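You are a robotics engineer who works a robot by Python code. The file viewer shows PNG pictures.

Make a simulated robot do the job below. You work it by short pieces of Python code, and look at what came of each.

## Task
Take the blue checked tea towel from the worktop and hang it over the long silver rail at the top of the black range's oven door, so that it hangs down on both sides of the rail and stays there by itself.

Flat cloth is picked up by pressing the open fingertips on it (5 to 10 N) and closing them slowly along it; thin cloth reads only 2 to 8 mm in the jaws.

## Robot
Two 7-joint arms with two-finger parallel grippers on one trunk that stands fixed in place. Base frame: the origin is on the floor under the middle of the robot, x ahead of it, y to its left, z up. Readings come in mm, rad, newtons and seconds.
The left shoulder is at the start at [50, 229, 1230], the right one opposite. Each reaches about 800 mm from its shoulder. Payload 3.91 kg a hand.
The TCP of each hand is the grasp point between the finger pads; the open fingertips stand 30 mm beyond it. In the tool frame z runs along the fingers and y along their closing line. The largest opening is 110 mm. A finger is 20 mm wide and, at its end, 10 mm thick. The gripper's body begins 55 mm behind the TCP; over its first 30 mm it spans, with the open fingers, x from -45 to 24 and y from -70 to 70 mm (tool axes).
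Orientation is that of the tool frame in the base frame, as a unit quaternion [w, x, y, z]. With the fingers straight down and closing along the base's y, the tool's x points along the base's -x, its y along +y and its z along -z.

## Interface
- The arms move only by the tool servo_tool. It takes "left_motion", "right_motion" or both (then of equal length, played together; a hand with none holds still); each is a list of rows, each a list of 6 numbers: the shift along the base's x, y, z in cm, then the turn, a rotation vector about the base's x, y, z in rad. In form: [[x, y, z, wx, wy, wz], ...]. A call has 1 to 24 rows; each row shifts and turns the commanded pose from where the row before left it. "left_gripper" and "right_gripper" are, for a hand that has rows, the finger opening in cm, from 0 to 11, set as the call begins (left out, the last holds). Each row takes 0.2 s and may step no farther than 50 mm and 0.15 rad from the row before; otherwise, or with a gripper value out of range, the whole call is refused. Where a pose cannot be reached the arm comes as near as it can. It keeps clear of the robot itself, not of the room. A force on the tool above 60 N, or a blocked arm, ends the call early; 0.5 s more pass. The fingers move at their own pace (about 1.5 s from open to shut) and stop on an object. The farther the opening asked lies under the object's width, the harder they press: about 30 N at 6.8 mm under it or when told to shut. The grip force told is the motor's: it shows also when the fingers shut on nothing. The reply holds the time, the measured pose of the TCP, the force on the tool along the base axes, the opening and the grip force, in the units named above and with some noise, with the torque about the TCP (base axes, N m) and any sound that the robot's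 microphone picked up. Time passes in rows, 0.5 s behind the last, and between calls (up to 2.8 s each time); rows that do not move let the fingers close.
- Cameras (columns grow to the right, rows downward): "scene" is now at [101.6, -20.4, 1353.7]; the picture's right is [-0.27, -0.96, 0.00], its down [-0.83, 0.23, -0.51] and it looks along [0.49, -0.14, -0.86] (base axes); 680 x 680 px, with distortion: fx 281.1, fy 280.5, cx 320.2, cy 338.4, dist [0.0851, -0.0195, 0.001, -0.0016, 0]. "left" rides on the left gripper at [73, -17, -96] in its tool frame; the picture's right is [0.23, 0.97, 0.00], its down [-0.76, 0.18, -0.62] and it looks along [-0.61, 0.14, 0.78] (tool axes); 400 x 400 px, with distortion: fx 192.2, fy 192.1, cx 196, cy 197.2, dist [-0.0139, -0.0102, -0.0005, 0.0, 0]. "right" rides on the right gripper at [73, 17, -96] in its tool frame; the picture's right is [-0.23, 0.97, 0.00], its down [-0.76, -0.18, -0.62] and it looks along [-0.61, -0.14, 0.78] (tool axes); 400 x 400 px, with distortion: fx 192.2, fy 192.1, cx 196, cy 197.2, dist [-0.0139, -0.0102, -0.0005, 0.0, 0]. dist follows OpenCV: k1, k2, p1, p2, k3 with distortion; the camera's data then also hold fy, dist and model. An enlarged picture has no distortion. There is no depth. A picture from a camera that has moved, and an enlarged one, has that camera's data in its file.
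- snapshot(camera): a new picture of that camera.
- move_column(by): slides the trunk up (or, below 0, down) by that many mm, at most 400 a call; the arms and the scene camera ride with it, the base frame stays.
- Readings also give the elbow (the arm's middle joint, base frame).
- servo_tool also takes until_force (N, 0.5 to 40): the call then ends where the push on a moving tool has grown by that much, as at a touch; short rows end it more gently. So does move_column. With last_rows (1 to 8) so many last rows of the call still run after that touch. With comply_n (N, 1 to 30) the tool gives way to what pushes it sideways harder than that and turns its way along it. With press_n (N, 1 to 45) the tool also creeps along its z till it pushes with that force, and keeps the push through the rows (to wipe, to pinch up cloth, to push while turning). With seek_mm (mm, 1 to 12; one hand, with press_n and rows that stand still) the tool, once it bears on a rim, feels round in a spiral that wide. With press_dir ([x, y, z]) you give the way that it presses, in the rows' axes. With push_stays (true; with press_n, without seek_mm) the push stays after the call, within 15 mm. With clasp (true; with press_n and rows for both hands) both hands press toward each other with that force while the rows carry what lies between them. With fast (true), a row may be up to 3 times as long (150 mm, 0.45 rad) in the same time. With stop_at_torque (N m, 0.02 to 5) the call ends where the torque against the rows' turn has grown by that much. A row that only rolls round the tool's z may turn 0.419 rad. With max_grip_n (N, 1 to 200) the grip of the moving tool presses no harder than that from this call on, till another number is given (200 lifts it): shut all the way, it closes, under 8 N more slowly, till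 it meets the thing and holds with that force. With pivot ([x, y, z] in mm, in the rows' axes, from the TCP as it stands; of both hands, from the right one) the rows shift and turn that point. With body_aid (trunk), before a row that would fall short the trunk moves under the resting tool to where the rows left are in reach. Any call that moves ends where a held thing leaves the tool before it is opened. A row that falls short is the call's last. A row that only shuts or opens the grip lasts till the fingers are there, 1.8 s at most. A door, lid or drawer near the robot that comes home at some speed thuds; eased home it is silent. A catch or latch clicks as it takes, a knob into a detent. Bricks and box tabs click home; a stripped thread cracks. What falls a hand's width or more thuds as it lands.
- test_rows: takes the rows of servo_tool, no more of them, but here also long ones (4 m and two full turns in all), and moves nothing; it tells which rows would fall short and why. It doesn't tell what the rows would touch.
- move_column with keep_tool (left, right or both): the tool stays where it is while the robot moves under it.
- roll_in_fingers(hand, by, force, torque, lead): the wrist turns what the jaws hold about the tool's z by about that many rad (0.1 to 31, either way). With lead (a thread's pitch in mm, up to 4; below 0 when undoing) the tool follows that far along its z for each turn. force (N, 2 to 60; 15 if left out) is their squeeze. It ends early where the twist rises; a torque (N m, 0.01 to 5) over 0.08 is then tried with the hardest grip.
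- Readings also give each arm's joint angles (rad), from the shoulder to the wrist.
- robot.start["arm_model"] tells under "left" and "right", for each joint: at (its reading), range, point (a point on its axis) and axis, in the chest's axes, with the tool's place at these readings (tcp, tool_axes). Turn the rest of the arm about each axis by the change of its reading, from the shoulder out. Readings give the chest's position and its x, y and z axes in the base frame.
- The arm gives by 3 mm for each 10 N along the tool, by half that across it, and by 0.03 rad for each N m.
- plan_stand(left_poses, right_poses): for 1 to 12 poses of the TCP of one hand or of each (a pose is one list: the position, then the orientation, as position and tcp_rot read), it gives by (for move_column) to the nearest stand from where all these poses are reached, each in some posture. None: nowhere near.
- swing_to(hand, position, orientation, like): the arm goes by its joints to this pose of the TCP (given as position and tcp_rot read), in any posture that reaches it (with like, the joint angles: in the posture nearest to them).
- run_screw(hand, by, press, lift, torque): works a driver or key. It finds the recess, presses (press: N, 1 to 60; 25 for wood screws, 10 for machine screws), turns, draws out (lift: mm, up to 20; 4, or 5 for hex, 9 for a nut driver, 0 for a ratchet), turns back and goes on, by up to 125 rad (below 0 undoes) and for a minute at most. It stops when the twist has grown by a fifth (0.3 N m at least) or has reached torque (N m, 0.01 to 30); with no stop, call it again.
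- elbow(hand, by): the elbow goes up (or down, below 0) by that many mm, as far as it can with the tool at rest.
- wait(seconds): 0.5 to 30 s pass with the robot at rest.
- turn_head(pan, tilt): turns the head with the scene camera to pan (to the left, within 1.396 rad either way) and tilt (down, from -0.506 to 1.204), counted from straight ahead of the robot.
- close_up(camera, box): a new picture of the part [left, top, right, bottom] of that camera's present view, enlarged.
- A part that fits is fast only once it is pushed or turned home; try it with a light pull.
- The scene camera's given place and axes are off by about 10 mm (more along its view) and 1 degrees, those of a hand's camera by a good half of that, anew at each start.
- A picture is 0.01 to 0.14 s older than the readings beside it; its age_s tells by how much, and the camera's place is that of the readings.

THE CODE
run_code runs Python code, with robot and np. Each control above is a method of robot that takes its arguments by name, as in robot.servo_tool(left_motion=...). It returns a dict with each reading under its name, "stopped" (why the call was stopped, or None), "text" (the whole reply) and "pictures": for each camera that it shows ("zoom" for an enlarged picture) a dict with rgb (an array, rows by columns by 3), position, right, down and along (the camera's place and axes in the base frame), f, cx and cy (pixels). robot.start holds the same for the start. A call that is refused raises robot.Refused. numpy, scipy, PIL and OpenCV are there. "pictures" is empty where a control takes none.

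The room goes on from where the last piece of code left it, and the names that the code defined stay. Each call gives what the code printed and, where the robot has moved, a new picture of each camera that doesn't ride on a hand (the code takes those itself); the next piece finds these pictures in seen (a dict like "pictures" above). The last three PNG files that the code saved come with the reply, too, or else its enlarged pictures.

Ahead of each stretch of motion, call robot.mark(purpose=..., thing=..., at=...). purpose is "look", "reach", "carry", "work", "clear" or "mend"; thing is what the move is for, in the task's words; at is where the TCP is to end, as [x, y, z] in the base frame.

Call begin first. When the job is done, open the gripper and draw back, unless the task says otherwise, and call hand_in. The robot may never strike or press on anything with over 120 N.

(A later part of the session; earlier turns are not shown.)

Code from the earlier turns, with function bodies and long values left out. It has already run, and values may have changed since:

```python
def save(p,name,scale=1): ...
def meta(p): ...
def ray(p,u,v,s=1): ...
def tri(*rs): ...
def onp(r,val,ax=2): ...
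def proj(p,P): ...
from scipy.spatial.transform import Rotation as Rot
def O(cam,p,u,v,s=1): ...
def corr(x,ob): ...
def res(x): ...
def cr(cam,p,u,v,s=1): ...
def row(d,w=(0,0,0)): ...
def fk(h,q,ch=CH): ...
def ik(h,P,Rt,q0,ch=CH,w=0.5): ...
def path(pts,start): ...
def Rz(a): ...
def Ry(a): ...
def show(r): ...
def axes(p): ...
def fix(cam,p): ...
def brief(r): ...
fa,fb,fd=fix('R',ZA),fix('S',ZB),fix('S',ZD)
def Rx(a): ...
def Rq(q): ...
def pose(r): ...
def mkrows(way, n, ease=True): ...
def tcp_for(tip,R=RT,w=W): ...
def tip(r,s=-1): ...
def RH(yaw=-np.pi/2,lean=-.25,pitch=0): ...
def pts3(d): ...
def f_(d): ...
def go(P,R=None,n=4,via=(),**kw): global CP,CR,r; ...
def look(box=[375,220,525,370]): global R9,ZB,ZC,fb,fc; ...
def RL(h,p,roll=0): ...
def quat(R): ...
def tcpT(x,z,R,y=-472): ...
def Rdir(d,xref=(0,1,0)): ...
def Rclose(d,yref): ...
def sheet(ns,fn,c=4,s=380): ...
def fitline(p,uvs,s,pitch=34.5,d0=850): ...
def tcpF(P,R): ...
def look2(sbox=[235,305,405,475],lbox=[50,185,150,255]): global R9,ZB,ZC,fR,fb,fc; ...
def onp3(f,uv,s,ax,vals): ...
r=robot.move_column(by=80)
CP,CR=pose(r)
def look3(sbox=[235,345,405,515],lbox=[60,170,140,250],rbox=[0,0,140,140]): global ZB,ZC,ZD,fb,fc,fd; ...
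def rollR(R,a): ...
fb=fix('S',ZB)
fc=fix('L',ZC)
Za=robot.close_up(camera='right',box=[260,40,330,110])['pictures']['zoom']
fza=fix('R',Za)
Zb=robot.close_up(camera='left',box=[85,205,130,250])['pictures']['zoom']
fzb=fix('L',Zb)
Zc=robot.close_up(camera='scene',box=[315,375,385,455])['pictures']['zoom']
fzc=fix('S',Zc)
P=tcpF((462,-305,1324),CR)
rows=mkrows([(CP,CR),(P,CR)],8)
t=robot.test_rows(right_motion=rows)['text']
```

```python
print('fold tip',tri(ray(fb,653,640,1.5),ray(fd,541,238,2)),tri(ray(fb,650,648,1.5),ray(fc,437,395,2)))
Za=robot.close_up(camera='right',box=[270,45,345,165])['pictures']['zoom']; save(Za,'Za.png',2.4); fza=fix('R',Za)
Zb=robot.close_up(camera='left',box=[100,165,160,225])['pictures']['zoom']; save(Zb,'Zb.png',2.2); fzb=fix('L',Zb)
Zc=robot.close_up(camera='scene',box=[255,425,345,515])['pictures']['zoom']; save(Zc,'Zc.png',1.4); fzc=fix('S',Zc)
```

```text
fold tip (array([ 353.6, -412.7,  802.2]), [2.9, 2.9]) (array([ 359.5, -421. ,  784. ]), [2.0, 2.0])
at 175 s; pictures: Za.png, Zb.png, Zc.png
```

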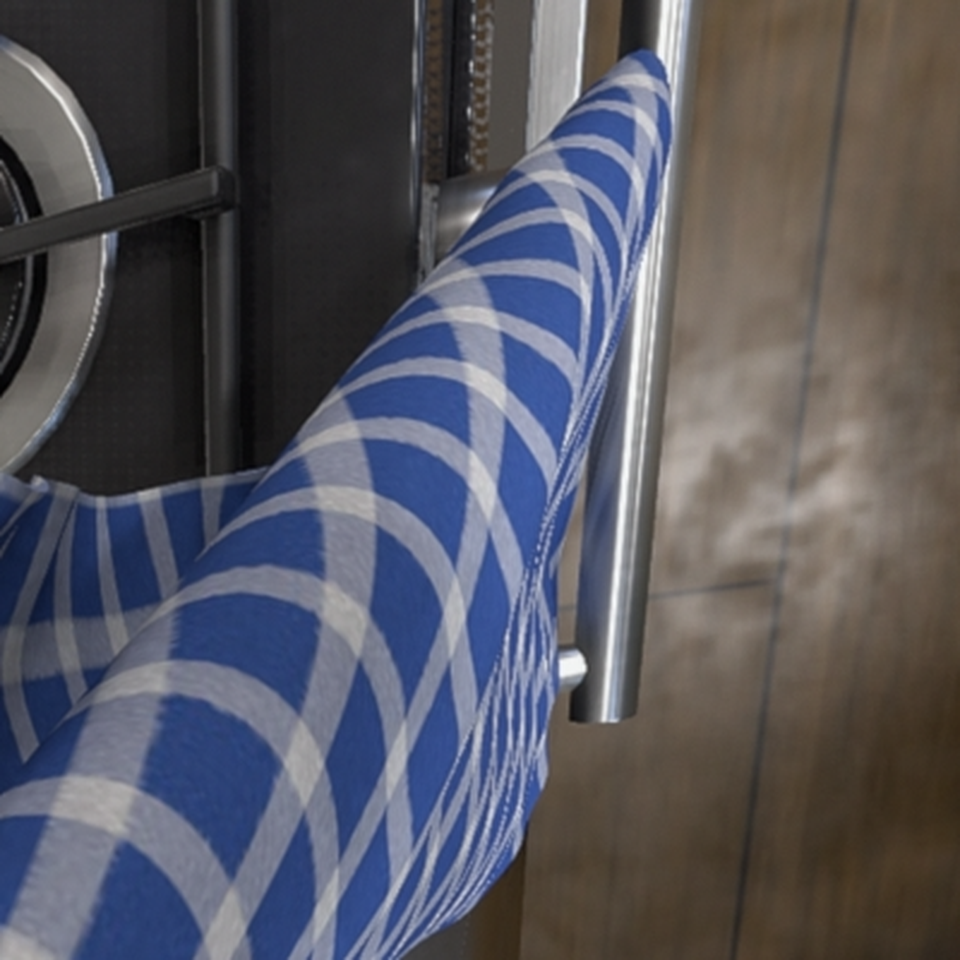

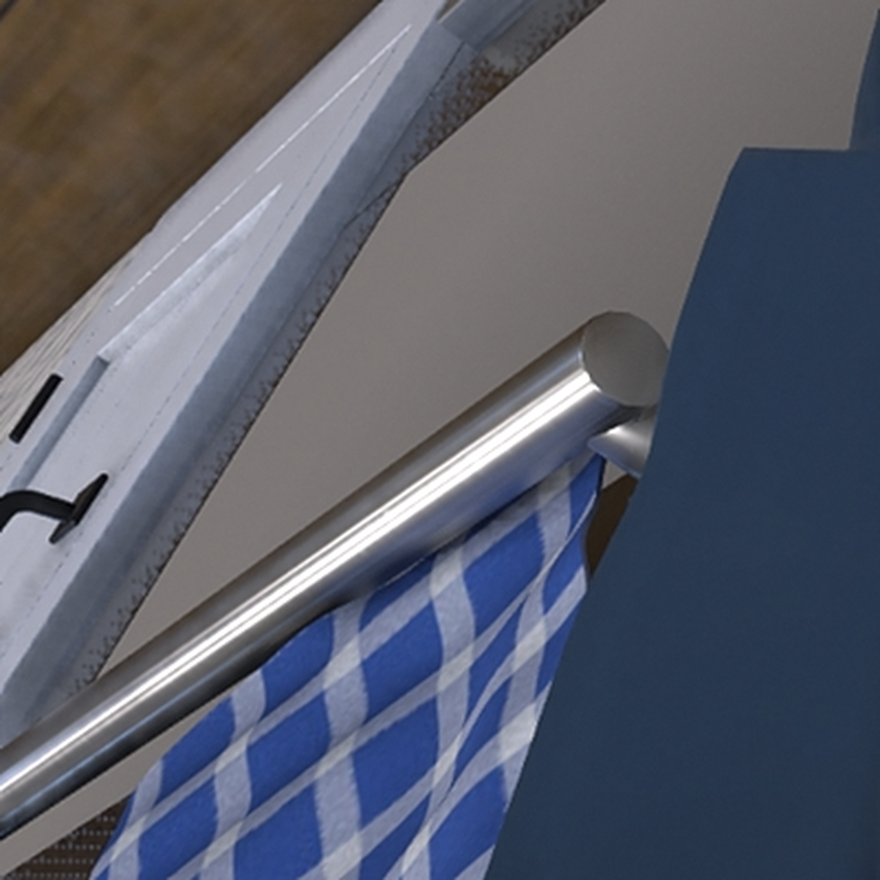

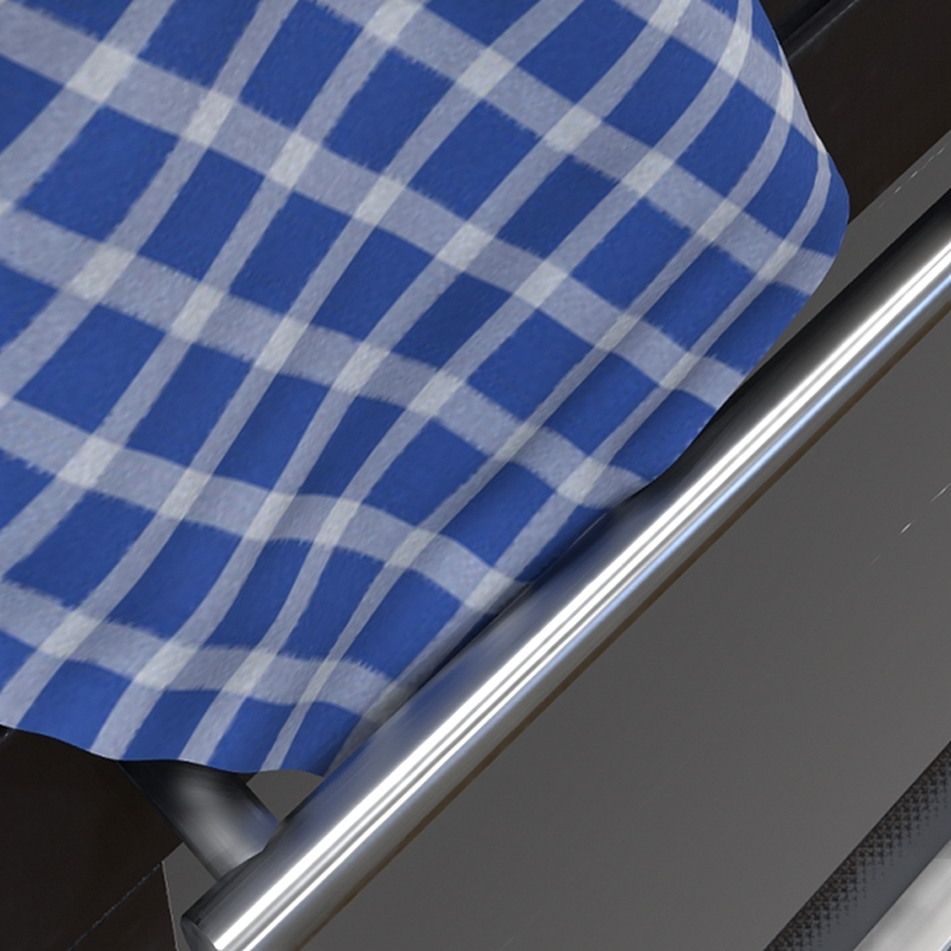

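```python
P=tcpF((462,-385,1322),CR)
robot.mark(purpose='work',thing='blue checked tea towel',at=np.round(P).tolist())
go(P,n=9); print(tip(r,0),r['right_joint angles'])
look3(sbox=[225,340,405,520],rbox=[180,0,400,220],lbox=[75,170,155,250])
```

```text
176.7 None pos [449.5, -378.7, 1349.9] rot [0.079, -0.671, 0.689, -0.262] F [-0.6, -0.8, -0.6] T [-0.05, 0.03, 0.07] w 4.0 g 30.0
[ 463.3 -386.4 1324.4] [-0.182, 2.218, 0.606, 1.796, -1.337, 1.443, 2.135]
at 178 s; pictures: scene, ZD.png, ZB.png, ZC.png
```

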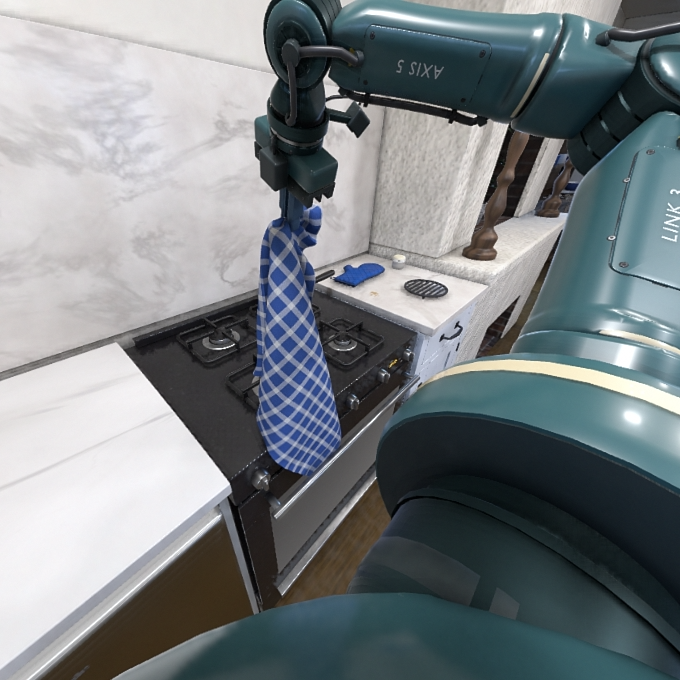

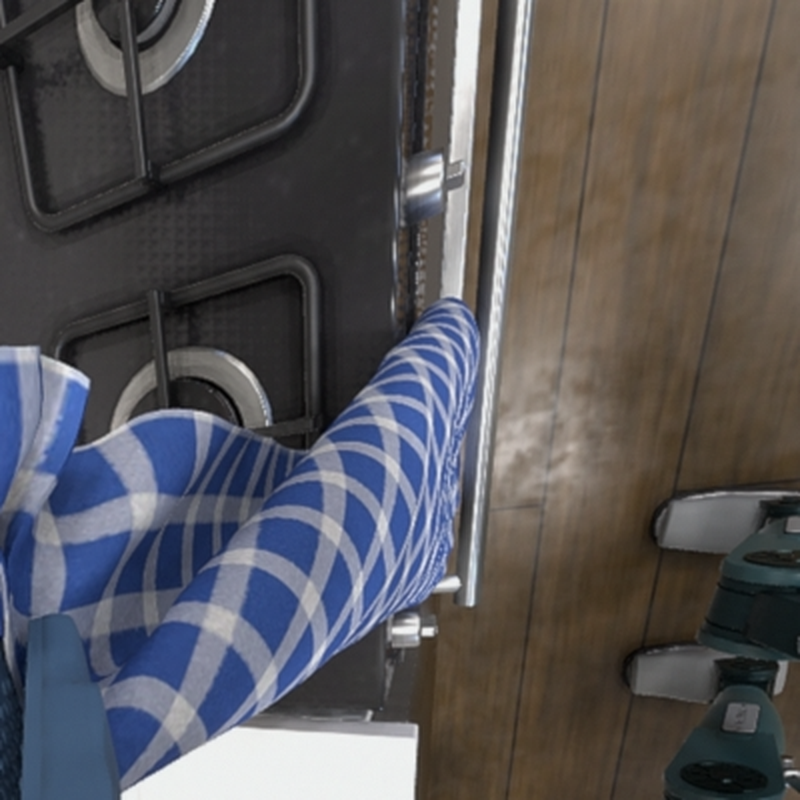

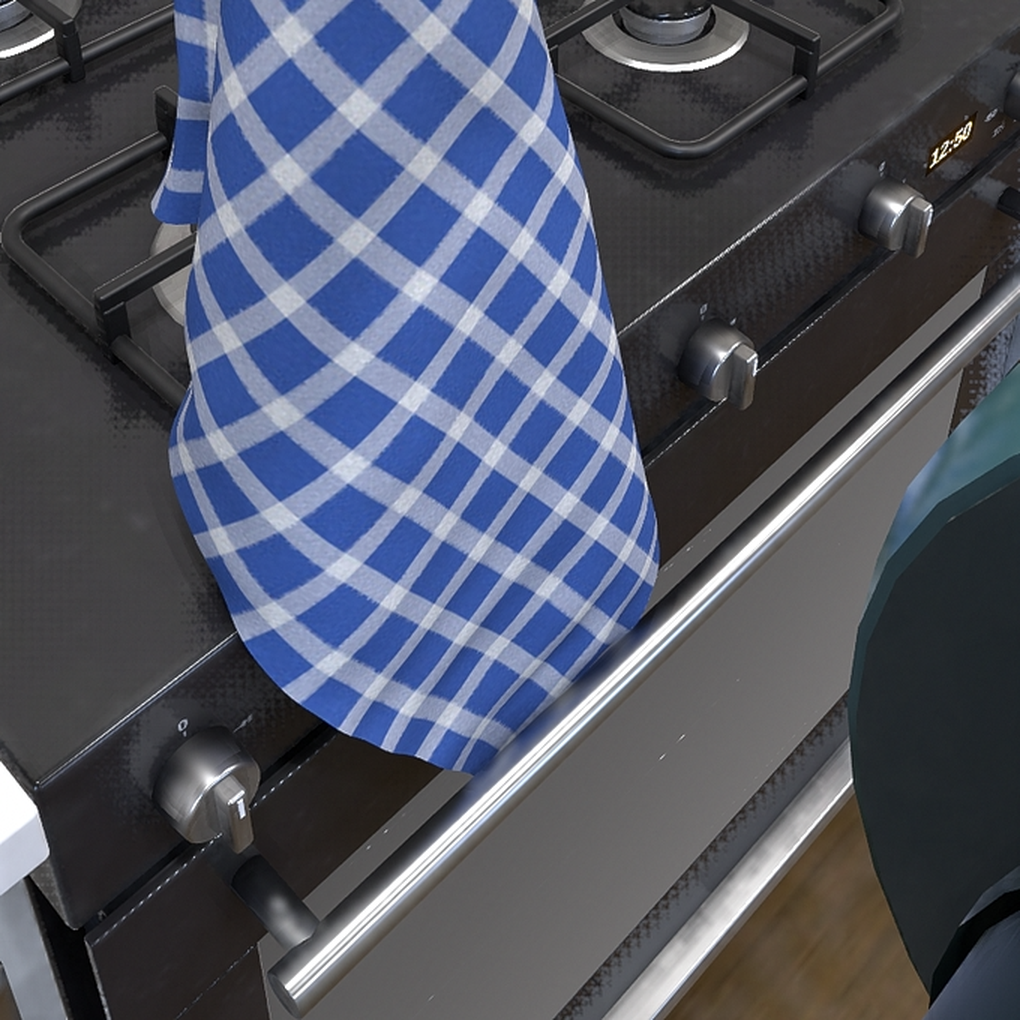

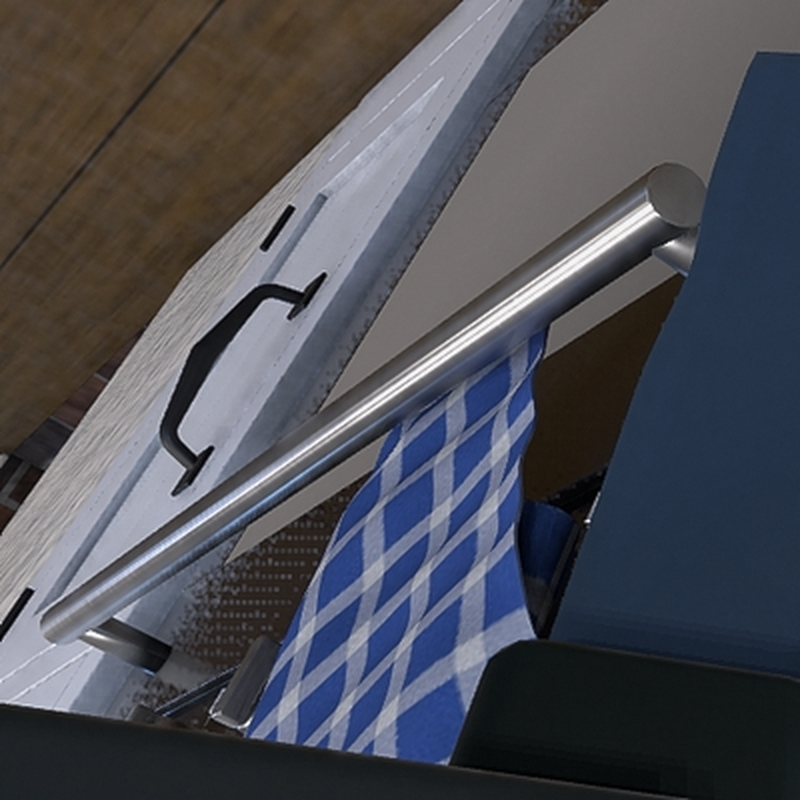

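```python
P=tcpF((405,-388,1255),CR)
via=[(tcpF((448,-387,1287),CR),CR)]
robot.mark(purpose='work',thing='blue checked tea towel',at=np.round(P).tolist())
go(P,n=10,via=via); print(tip(r,0),r['right_joint angles'])
look3(sbox=[225,340,405,520],rbox=[160,0,400,240],lbox=[75,160,165,250])
```

```text
180.2 None pos [389.8, -381.4, 1283.0] rot [0.079, -0.671, 0.689, -0.262] F [0.0, -0.9, -0.7] T [0.0, 0.03, 0.03] w 4.0 g 30.2
[ 403.6 -389.1 1257.5] [0.021, 1.977, 0.443, 2.138, -1.491, 1.497, 2.278]
at 181 s; pictures: scene, ZD.png, ZB.png, ZC.png
```

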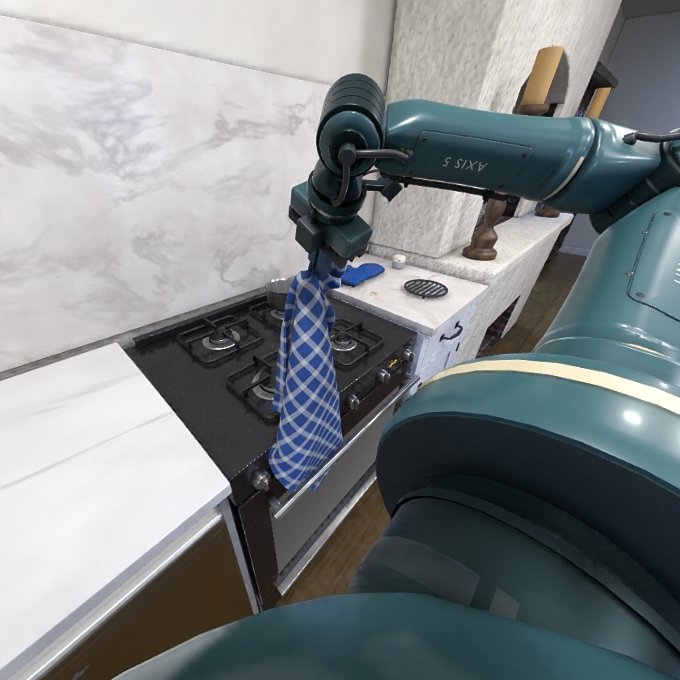

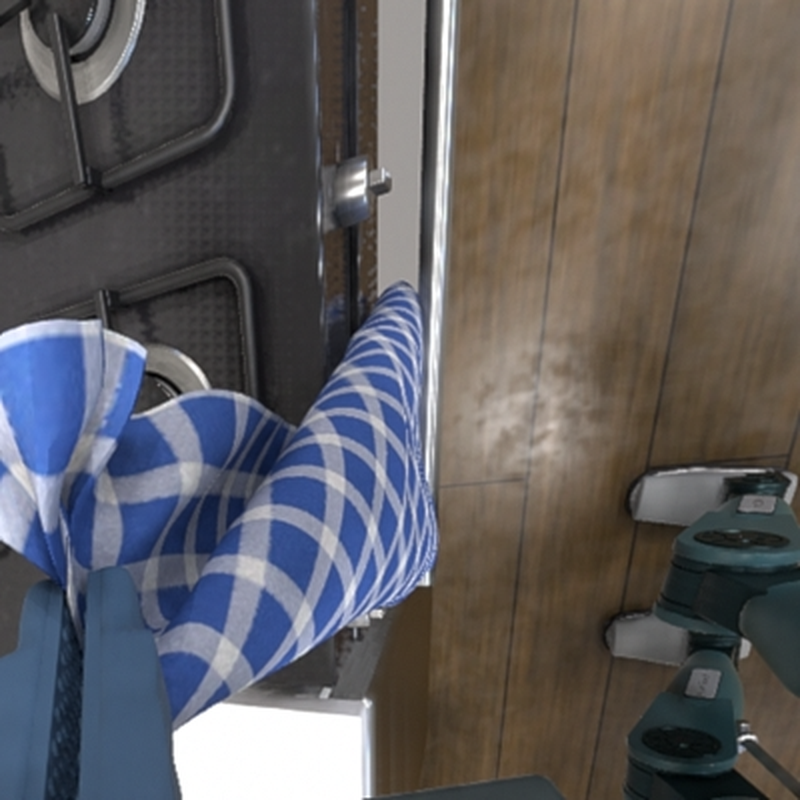

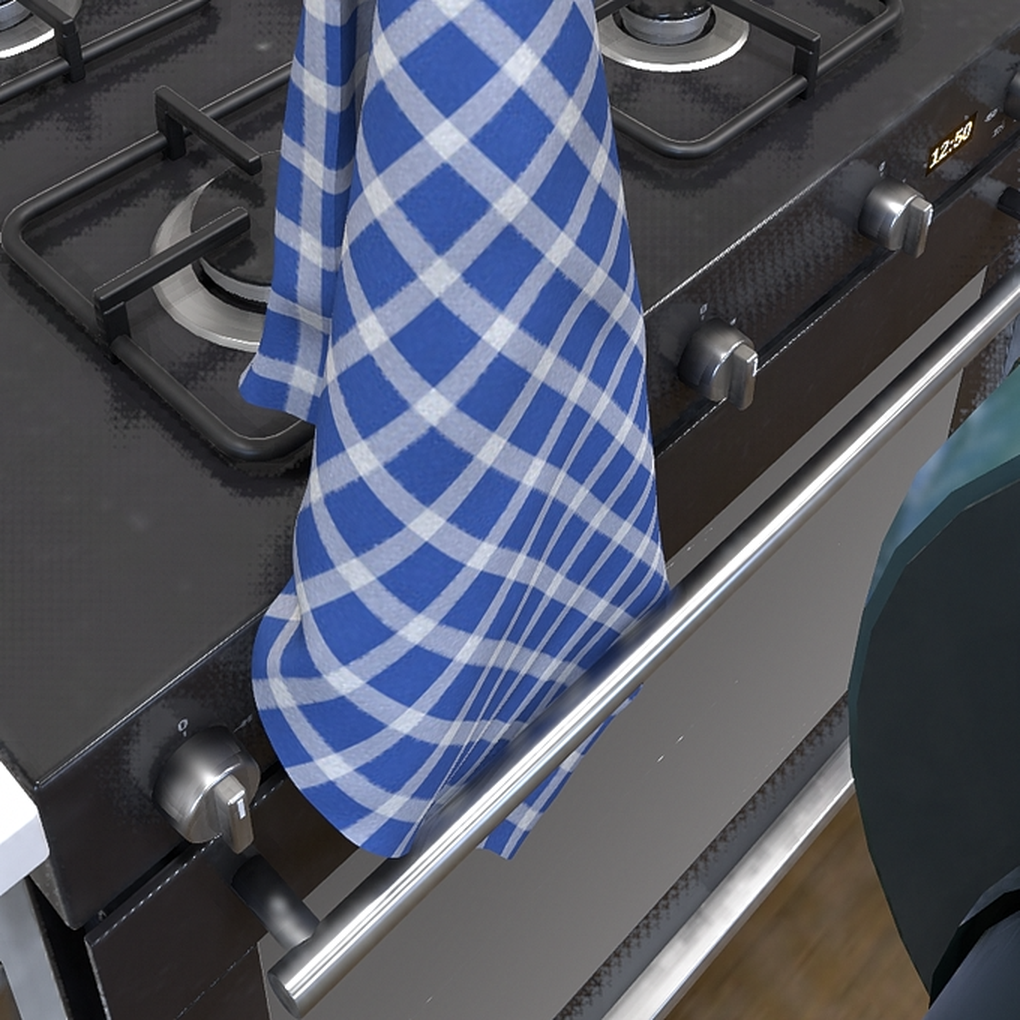

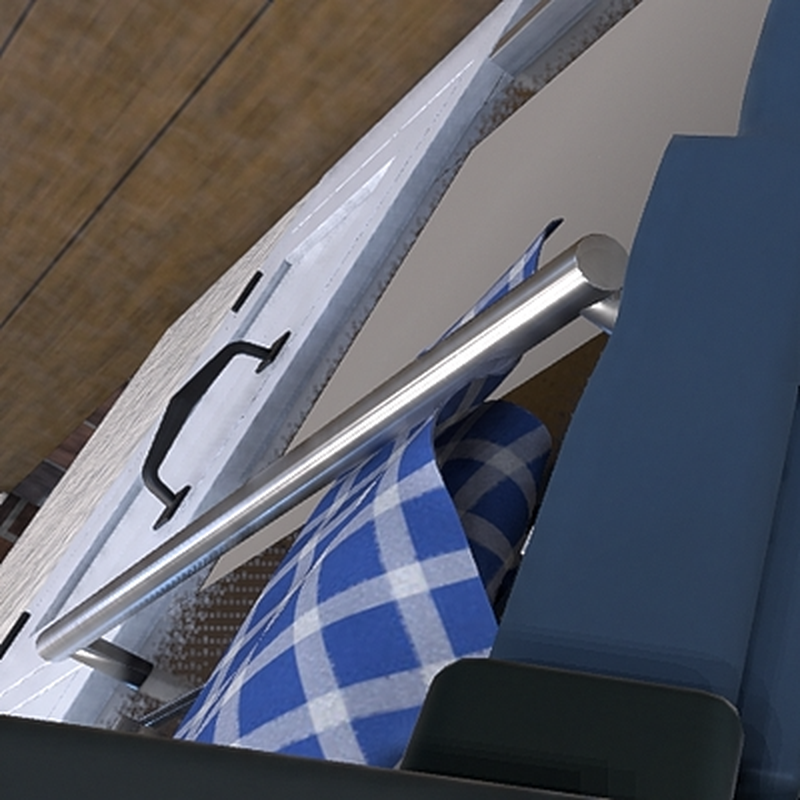

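```python
print('corner',tri(ray(fb,511,858,1.5),ray(fc,560,220,2)))
P=tcpF((352,-415,1205),CR)
via=[(tcpF((370,-403,1243),CR),CR)]
rows=mkrows([(CP,CR),via[0],(P,CR)],9)
t=robot.test_rows(right_motion=rows)['text']; print(t)
if t.startswith('every'):
    robot.mark(purpose='work',thing='blue checked tea towel',at=np.round(P).tolist())
    go(P,n=9,via=via); print(tip(r,0),r['right_joint angles'])
    look3(sbox=[225,340,405,520],rbox=[160,0,400,240],lbox=[70,155,165,250])
```

```text
corner (array([ 374.5, -361. ,  640.6]), [1.0, 1.0])
every row is in reach
183.9 None pos [337.8, -406.9, 1234.4] rot [0.079, -0.671, 0.689, -0.263] F [0.2, -0.9, -0.2] T [-0.07, 0.03, 0.03] w 4.0 g 29.9
[ 351.6 -414.6 1208.9] [0.194, 1.403, 0.461, 2.353, -1.787, 1.955, 2.187]
at 185 s; pictures: scene, ZD.png, ZB.png, ZC.png
```

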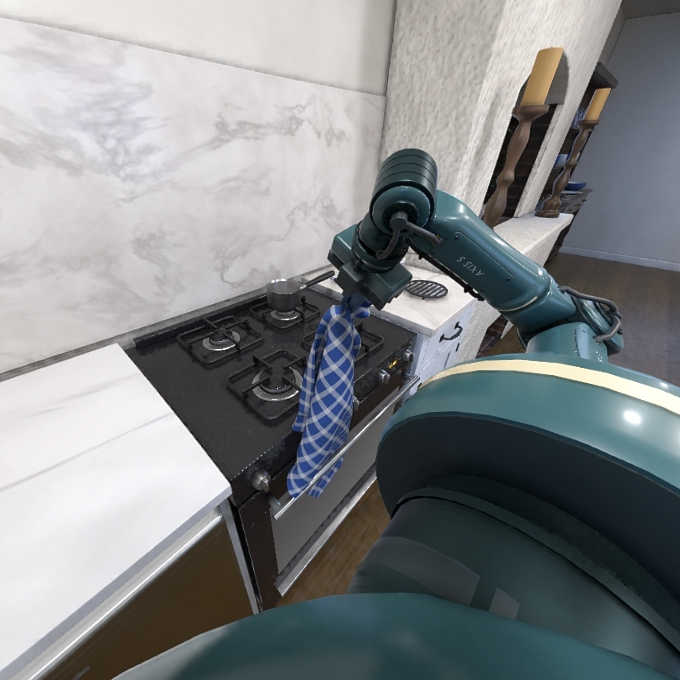

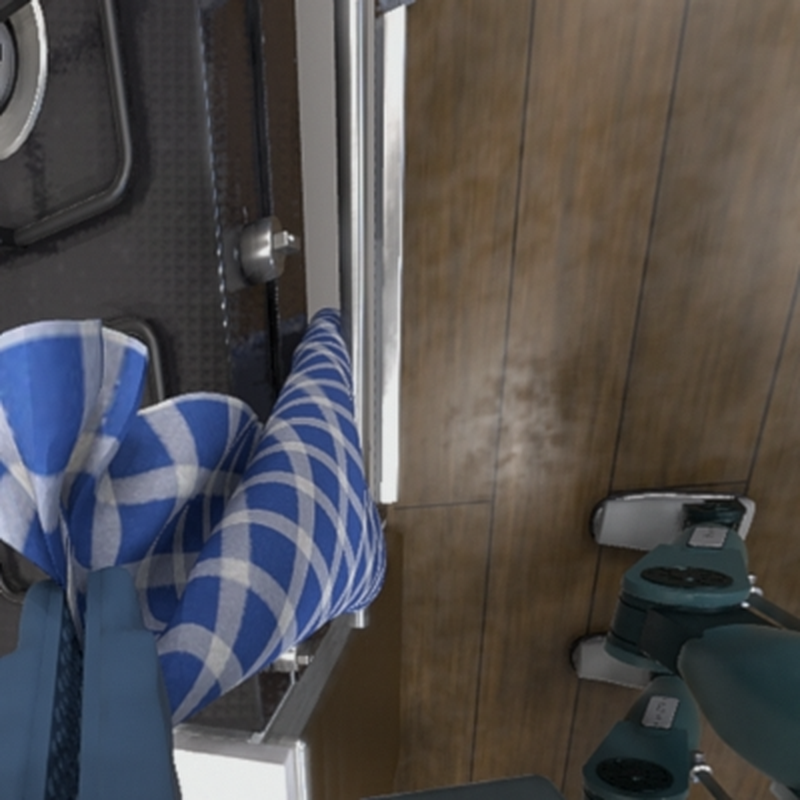

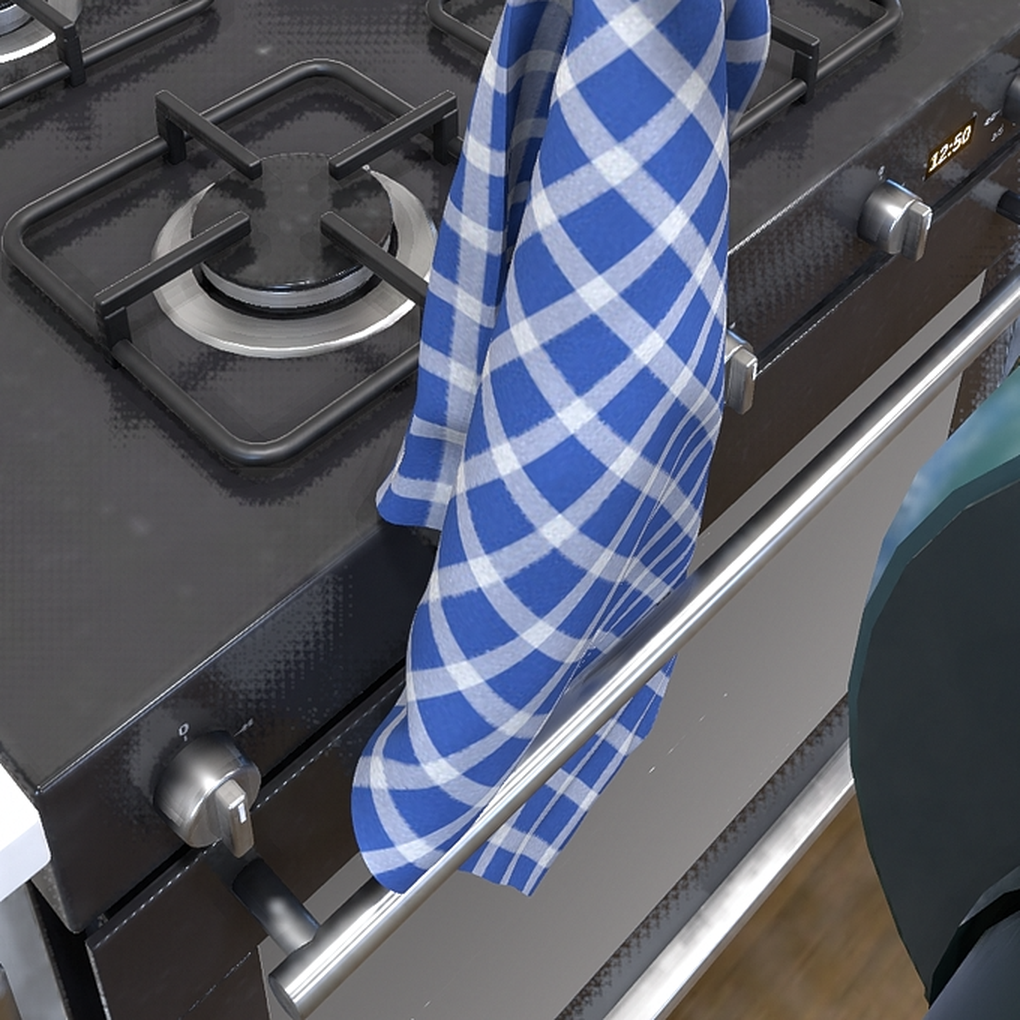

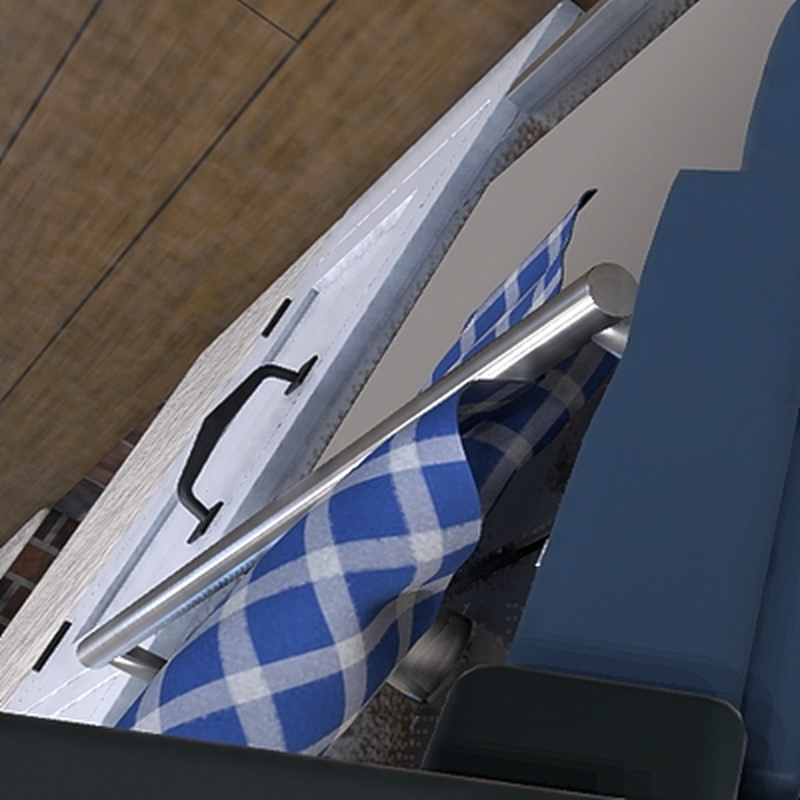

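```python
print('corner',tri(ray(fb,530,895,1.5),ray(fc,597,190,2)))
print('loop',tri(ray(fb,402,892,1.5),ray(fc,472,381,2)))
print('c3',[onp(ray(fb,410,525,1.5),x,0) for x in (380,400,415)])
P=tcpF((415,-450,1208),CR)
rows=mkrows([(CP,CR),(P,CR)],8)
t=robot.test_rows(right_motion=rows)['text']; print(t)
if t.startswith('every'):
    robot.mark(purpose='work',thing='blue checked tea towel',at=np.round(P).tolist())
    go(P,n=8); print(tip(r,0),r['right_joint angles'])
    look3(sbox=[225,340,405,520],rbox=[160,0,400,240],lbox=[70,155,165,250])
```

```text
corner (array([ 372.5, -372.8,  594.7]), [1.6, 1.6])
loop (array([ 345.7, -270.1,  779.5]), [0.4, 0.4])
c3 [array([ 380. , -311.6,  940.1]), array([ 400. , -328.4,  906.1]), array([ 415. , -341. ,  880.5])]
every row is in reach
187.1 None pos [400.7, -442.4, 1236.5] rot [0.079, -0.671, 0.689, -0.262] F [0.2, 0.8, 0.1] T [0.0, 0.01, 0.03] w 4.0 g 30.0
[ 414.5 -450.1 1211. ] [0.113, 1.679, 0.291, 2.1, -1.747, 1.58, 2.107]
at 188 s; pictures: scene, ZD.png, ZB.png, ZC.png
```

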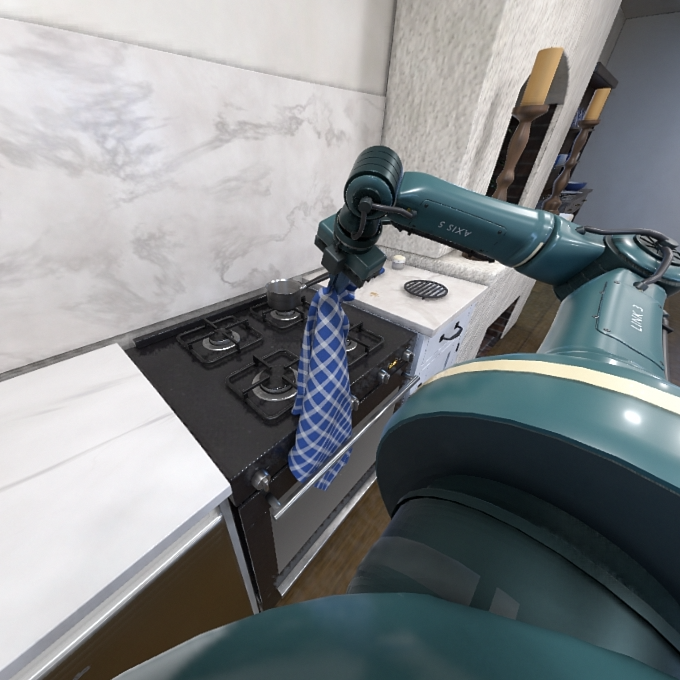

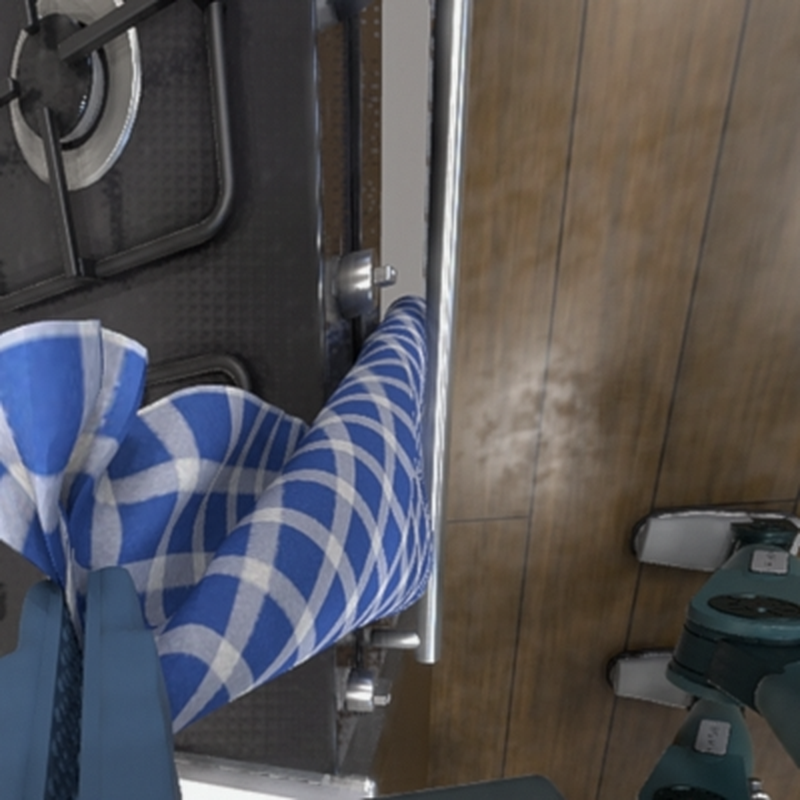

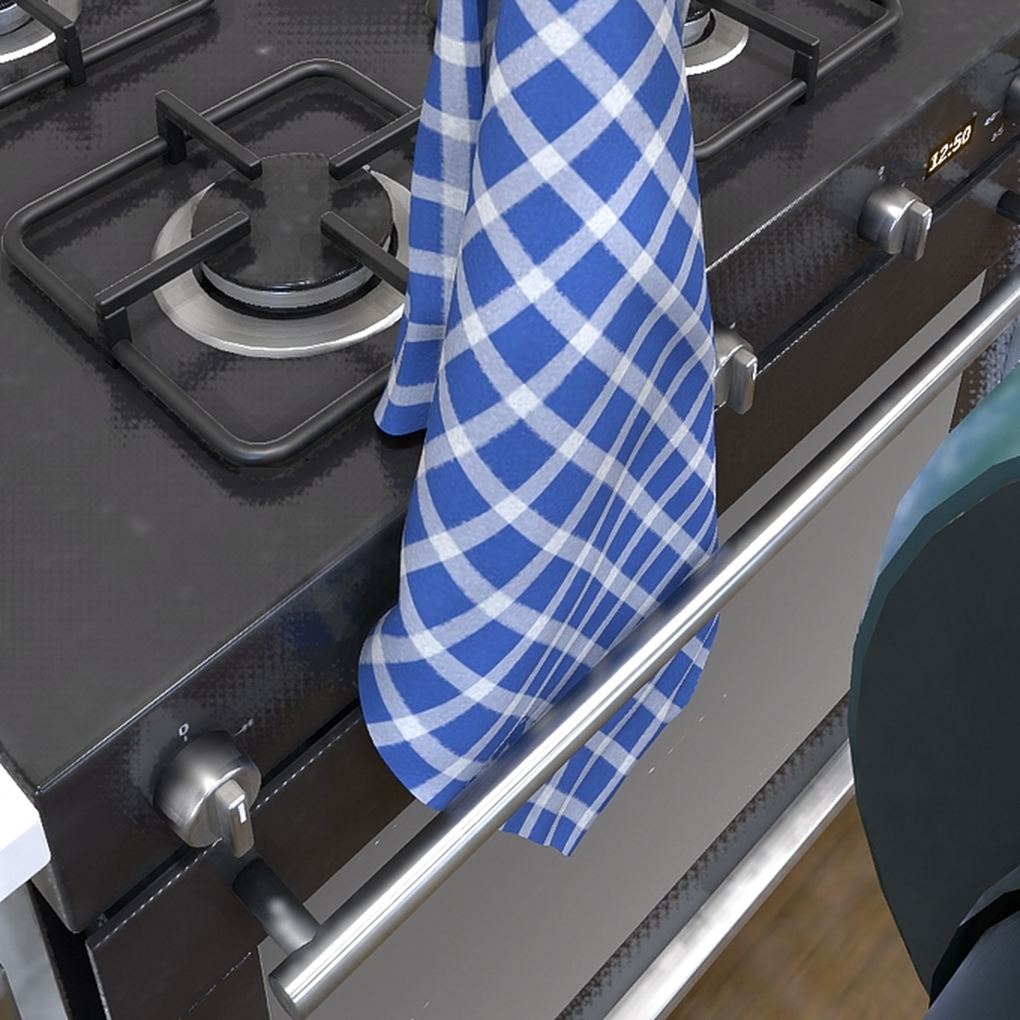

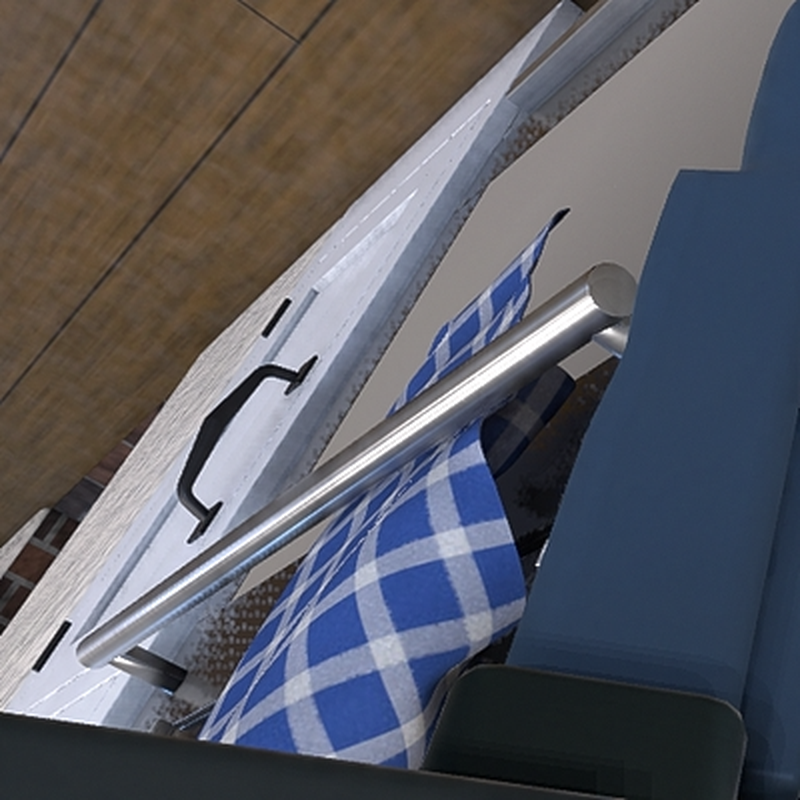

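```python
robot.mark(purpose='work',thing='blue checked tea towel',at=[400,-442,1176])
r=robot.move_column(by=-60); brief(r); CP,CR=pose(r); print(tip(r,0),r['chest position'])
look3(sbox=[235,320,415,500],rbox=[160,0,400,240],lbox=[70,155,165,250])
```

```text
189.3 None pos [400.3, -440.7, 1176.1] rot [0.079, -0.671, 0.689, -0.263] F [0.2, 0.1, -0.5] T [-0.03, 0.02, 0.02] w 4.0 g 30.0
[ 414.1 -448.4 1150.6] [0.3, -0.4, 1203.3]
at 190 s; pictures: scene, ZD.png, ZB.png, ZC.png
```

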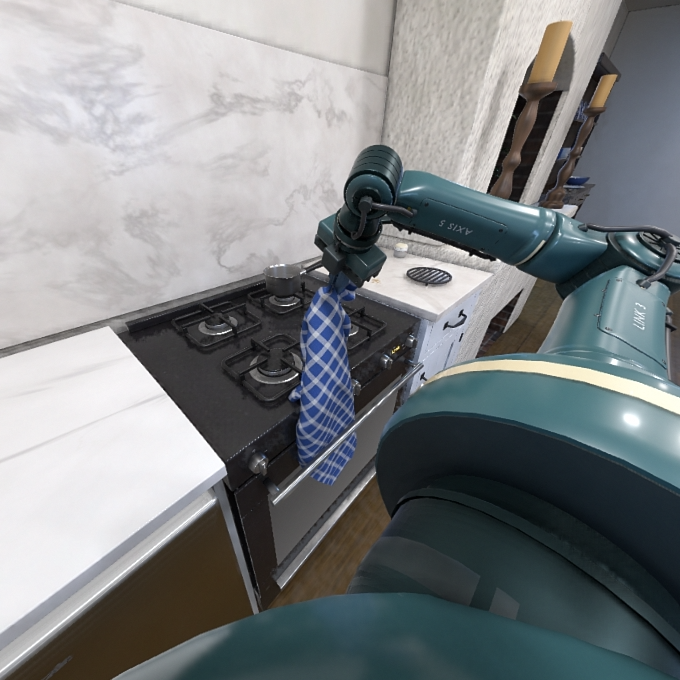

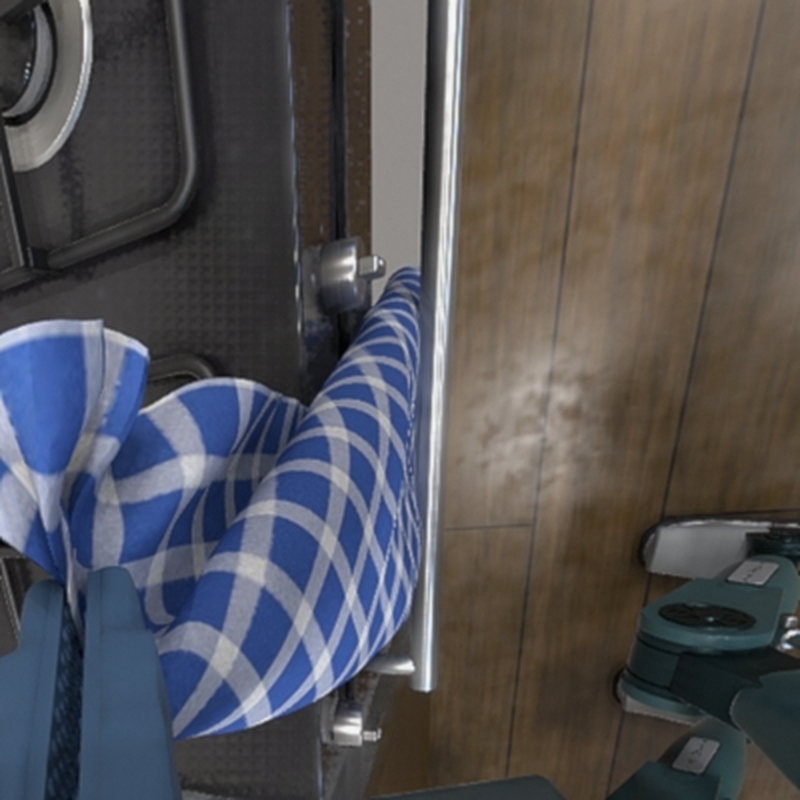

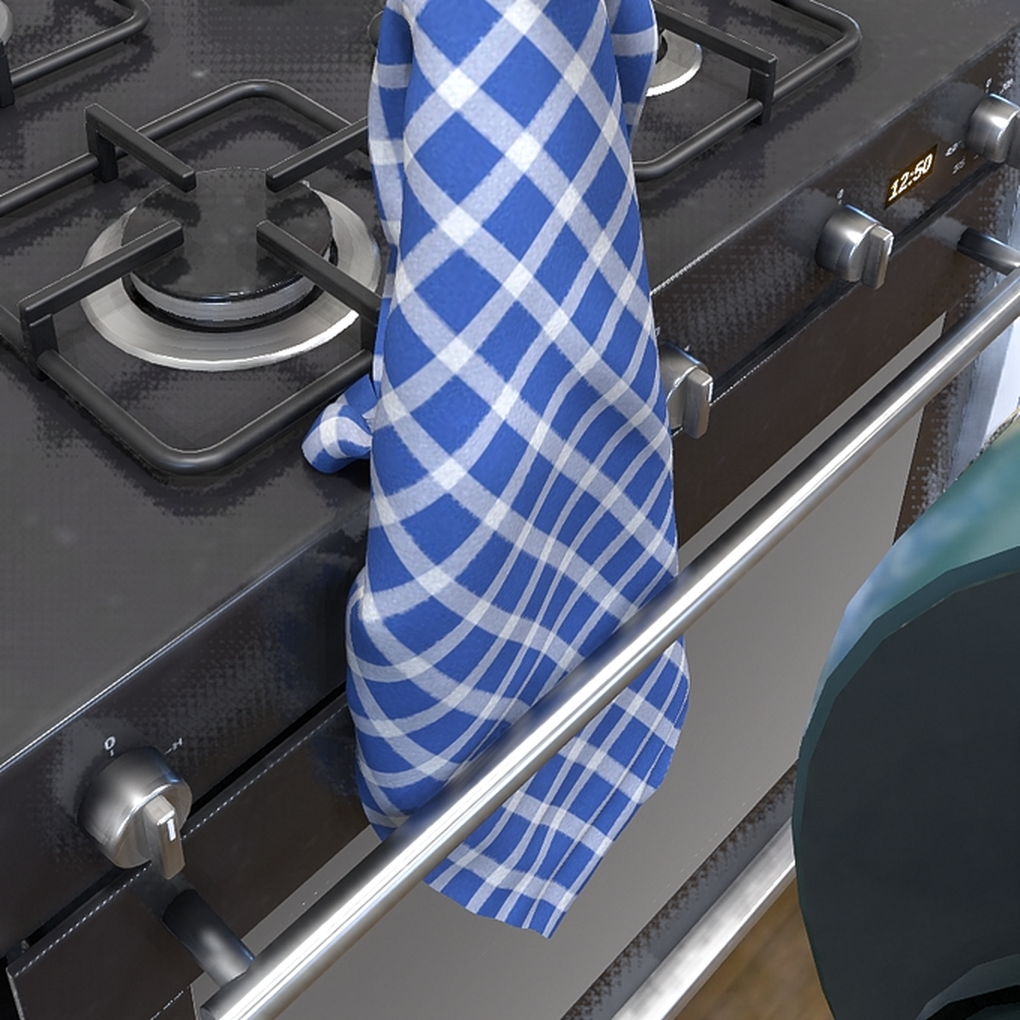

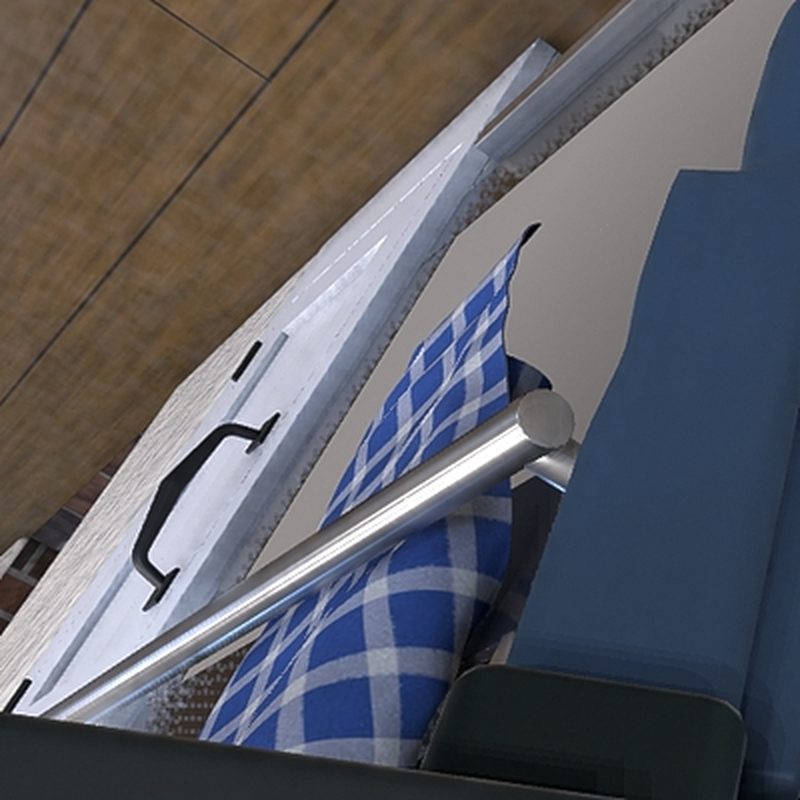

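```python
print('corner',tri(ray(fb,549,937,1.5),ray(fc,540,225,2)))
def RF(pitch,lean=-.25,roll=3.1): return RH(lean=lean,pitch=pitch)@Rz(roll)
print(np.round(Rot.from_matrix(RF(-.5)@CR.T).as_rotvec(),3))
q0=np.array(r['right_joint angles']); ch=np.array(r['chest position'])
def follow(way,q0,chs,n=6):
    q=q0.copy(); 
    for i in range(len(way)-1):
        for k in range(1,n+1):
            a=k/n; P=way[i][0]*(1-a)+way[i+1][0]*a
            R=Rot.from_rotvec(a*Rot.from_matrix(way[i+1][1]@way[i][1].T).as_rotvec()).as_matrix()@way[i][1]
            c=np.array([0.3,-0.4,chs[i]*(1-a)+chs[i+1]*a])
            q,e=ik('right',P,R,q,ch=c)
        print(np.round(P),c[2],np.round(q,2),round(e,1),np.round(fk('right',q,c)[2][3]))
def W(x,y,z,p,lean=-.25,roll=3.1): R=RF(p,lean,roll); return (tcpF((x,y,z),R),R)
way=[(CP,CR),W(300,-450,1135,-.2),W(250,-450,1000,-.2),W(190,-450,880,-.2),W(165,-450,755,-.3),W(200,-450,600,-.6),W(320,-450,490,-1.1)]
follow(way,q0,[1203,1203,1203,1203,1203,1100,1000])
print()
way=[(CP,CR),W(300,-450,1135,-.2),W(250,-450,1000,-.2),W(190,-450,880,-.2,0),W(165,-450,755,-.3,0),W(200,-450,600,-.6,0.1),W(320,-450,490,-1.0,.3)]
follow(way,q0,[1203,1203,1100,1000,950,900,900])
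```

```text
corner (array([ 368.8, -426.3,  533.1]), [1.2, 1.2])
[ 0.007 -0.002  0.006]
[ 294. -443. 1163.] 1203.0 [ 0.76  1.96 -0.39  2.24 -1.41  1.64  2.01] 0.0 [ -12. -519. 1296.]
[ 244. -443. 1028.] 1203.0 [ 0.7   2.18 -0.95  2.49 -1.75  1.08  2.14] 3.0 [ -46. -494. 1335.]
[ 184. -443.  908.] 1203.0 [-0.06  2.16 -1.05  2.49 -2.71  0.63  2.98] 7.9 [  70. -497. 1359.]
[ 156. -443.  783.] 1203.0 [ 1.49  1.98 -2.55  2.25 -2.84  0.76  2.49] 26.0 [ -63. -518. 1196.]
[ 184. -443.  624.] 1100.0 [ 1.57  2.12 -2.55  2.12 -2.84  0.43  2.38] 97.2 [-101. -500. 1083.]
[ 294. -443.  503.] 1000.0 [ 2.17  2.55 -2.55  1.87 -1.73  0.34  0.87] 159.8 [-147. -413.  845.]

[ 294. -443. 1163.] 1203.0 [ 0.76  1.96 -0.39  2.24 -1.41  1.64  2.01] 0.0 [ -12. -519. 1296.]
[ 244. -443. 1028.] 1100.0 [ 0.96  2.18 -0.7   2.42 -1.4   1.46  1.96] 0.0 [ -77. -492. 1207.]
[ 184. -450.  909.] 1000.0 [ 1.22  2.42 -1.03  2.4  -1.18  1.38  1.58] 0.0 [-154. -447. 1085.]
[ 156. -450.  784.] 950.0 [ 1.79  2.55 -1.55  2.49 -1.54  1.51  1.48] 4.9 [-189. -420.  896.]
[ 183. -453.  625.] 900.0 [ 1.15  2.39 -1.98  2.35 -1.52  0.28  1.2 ] 0.0 [-148. -455.  980.]
[ 296. -459.  505.] 900.0 [ 2.33  2.55 -2.55  1.77 -1.26  0.73  0.38] 22.5 [-120. -413.  716.]
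at 190 s; pictures: none, as the robot has not moved
```

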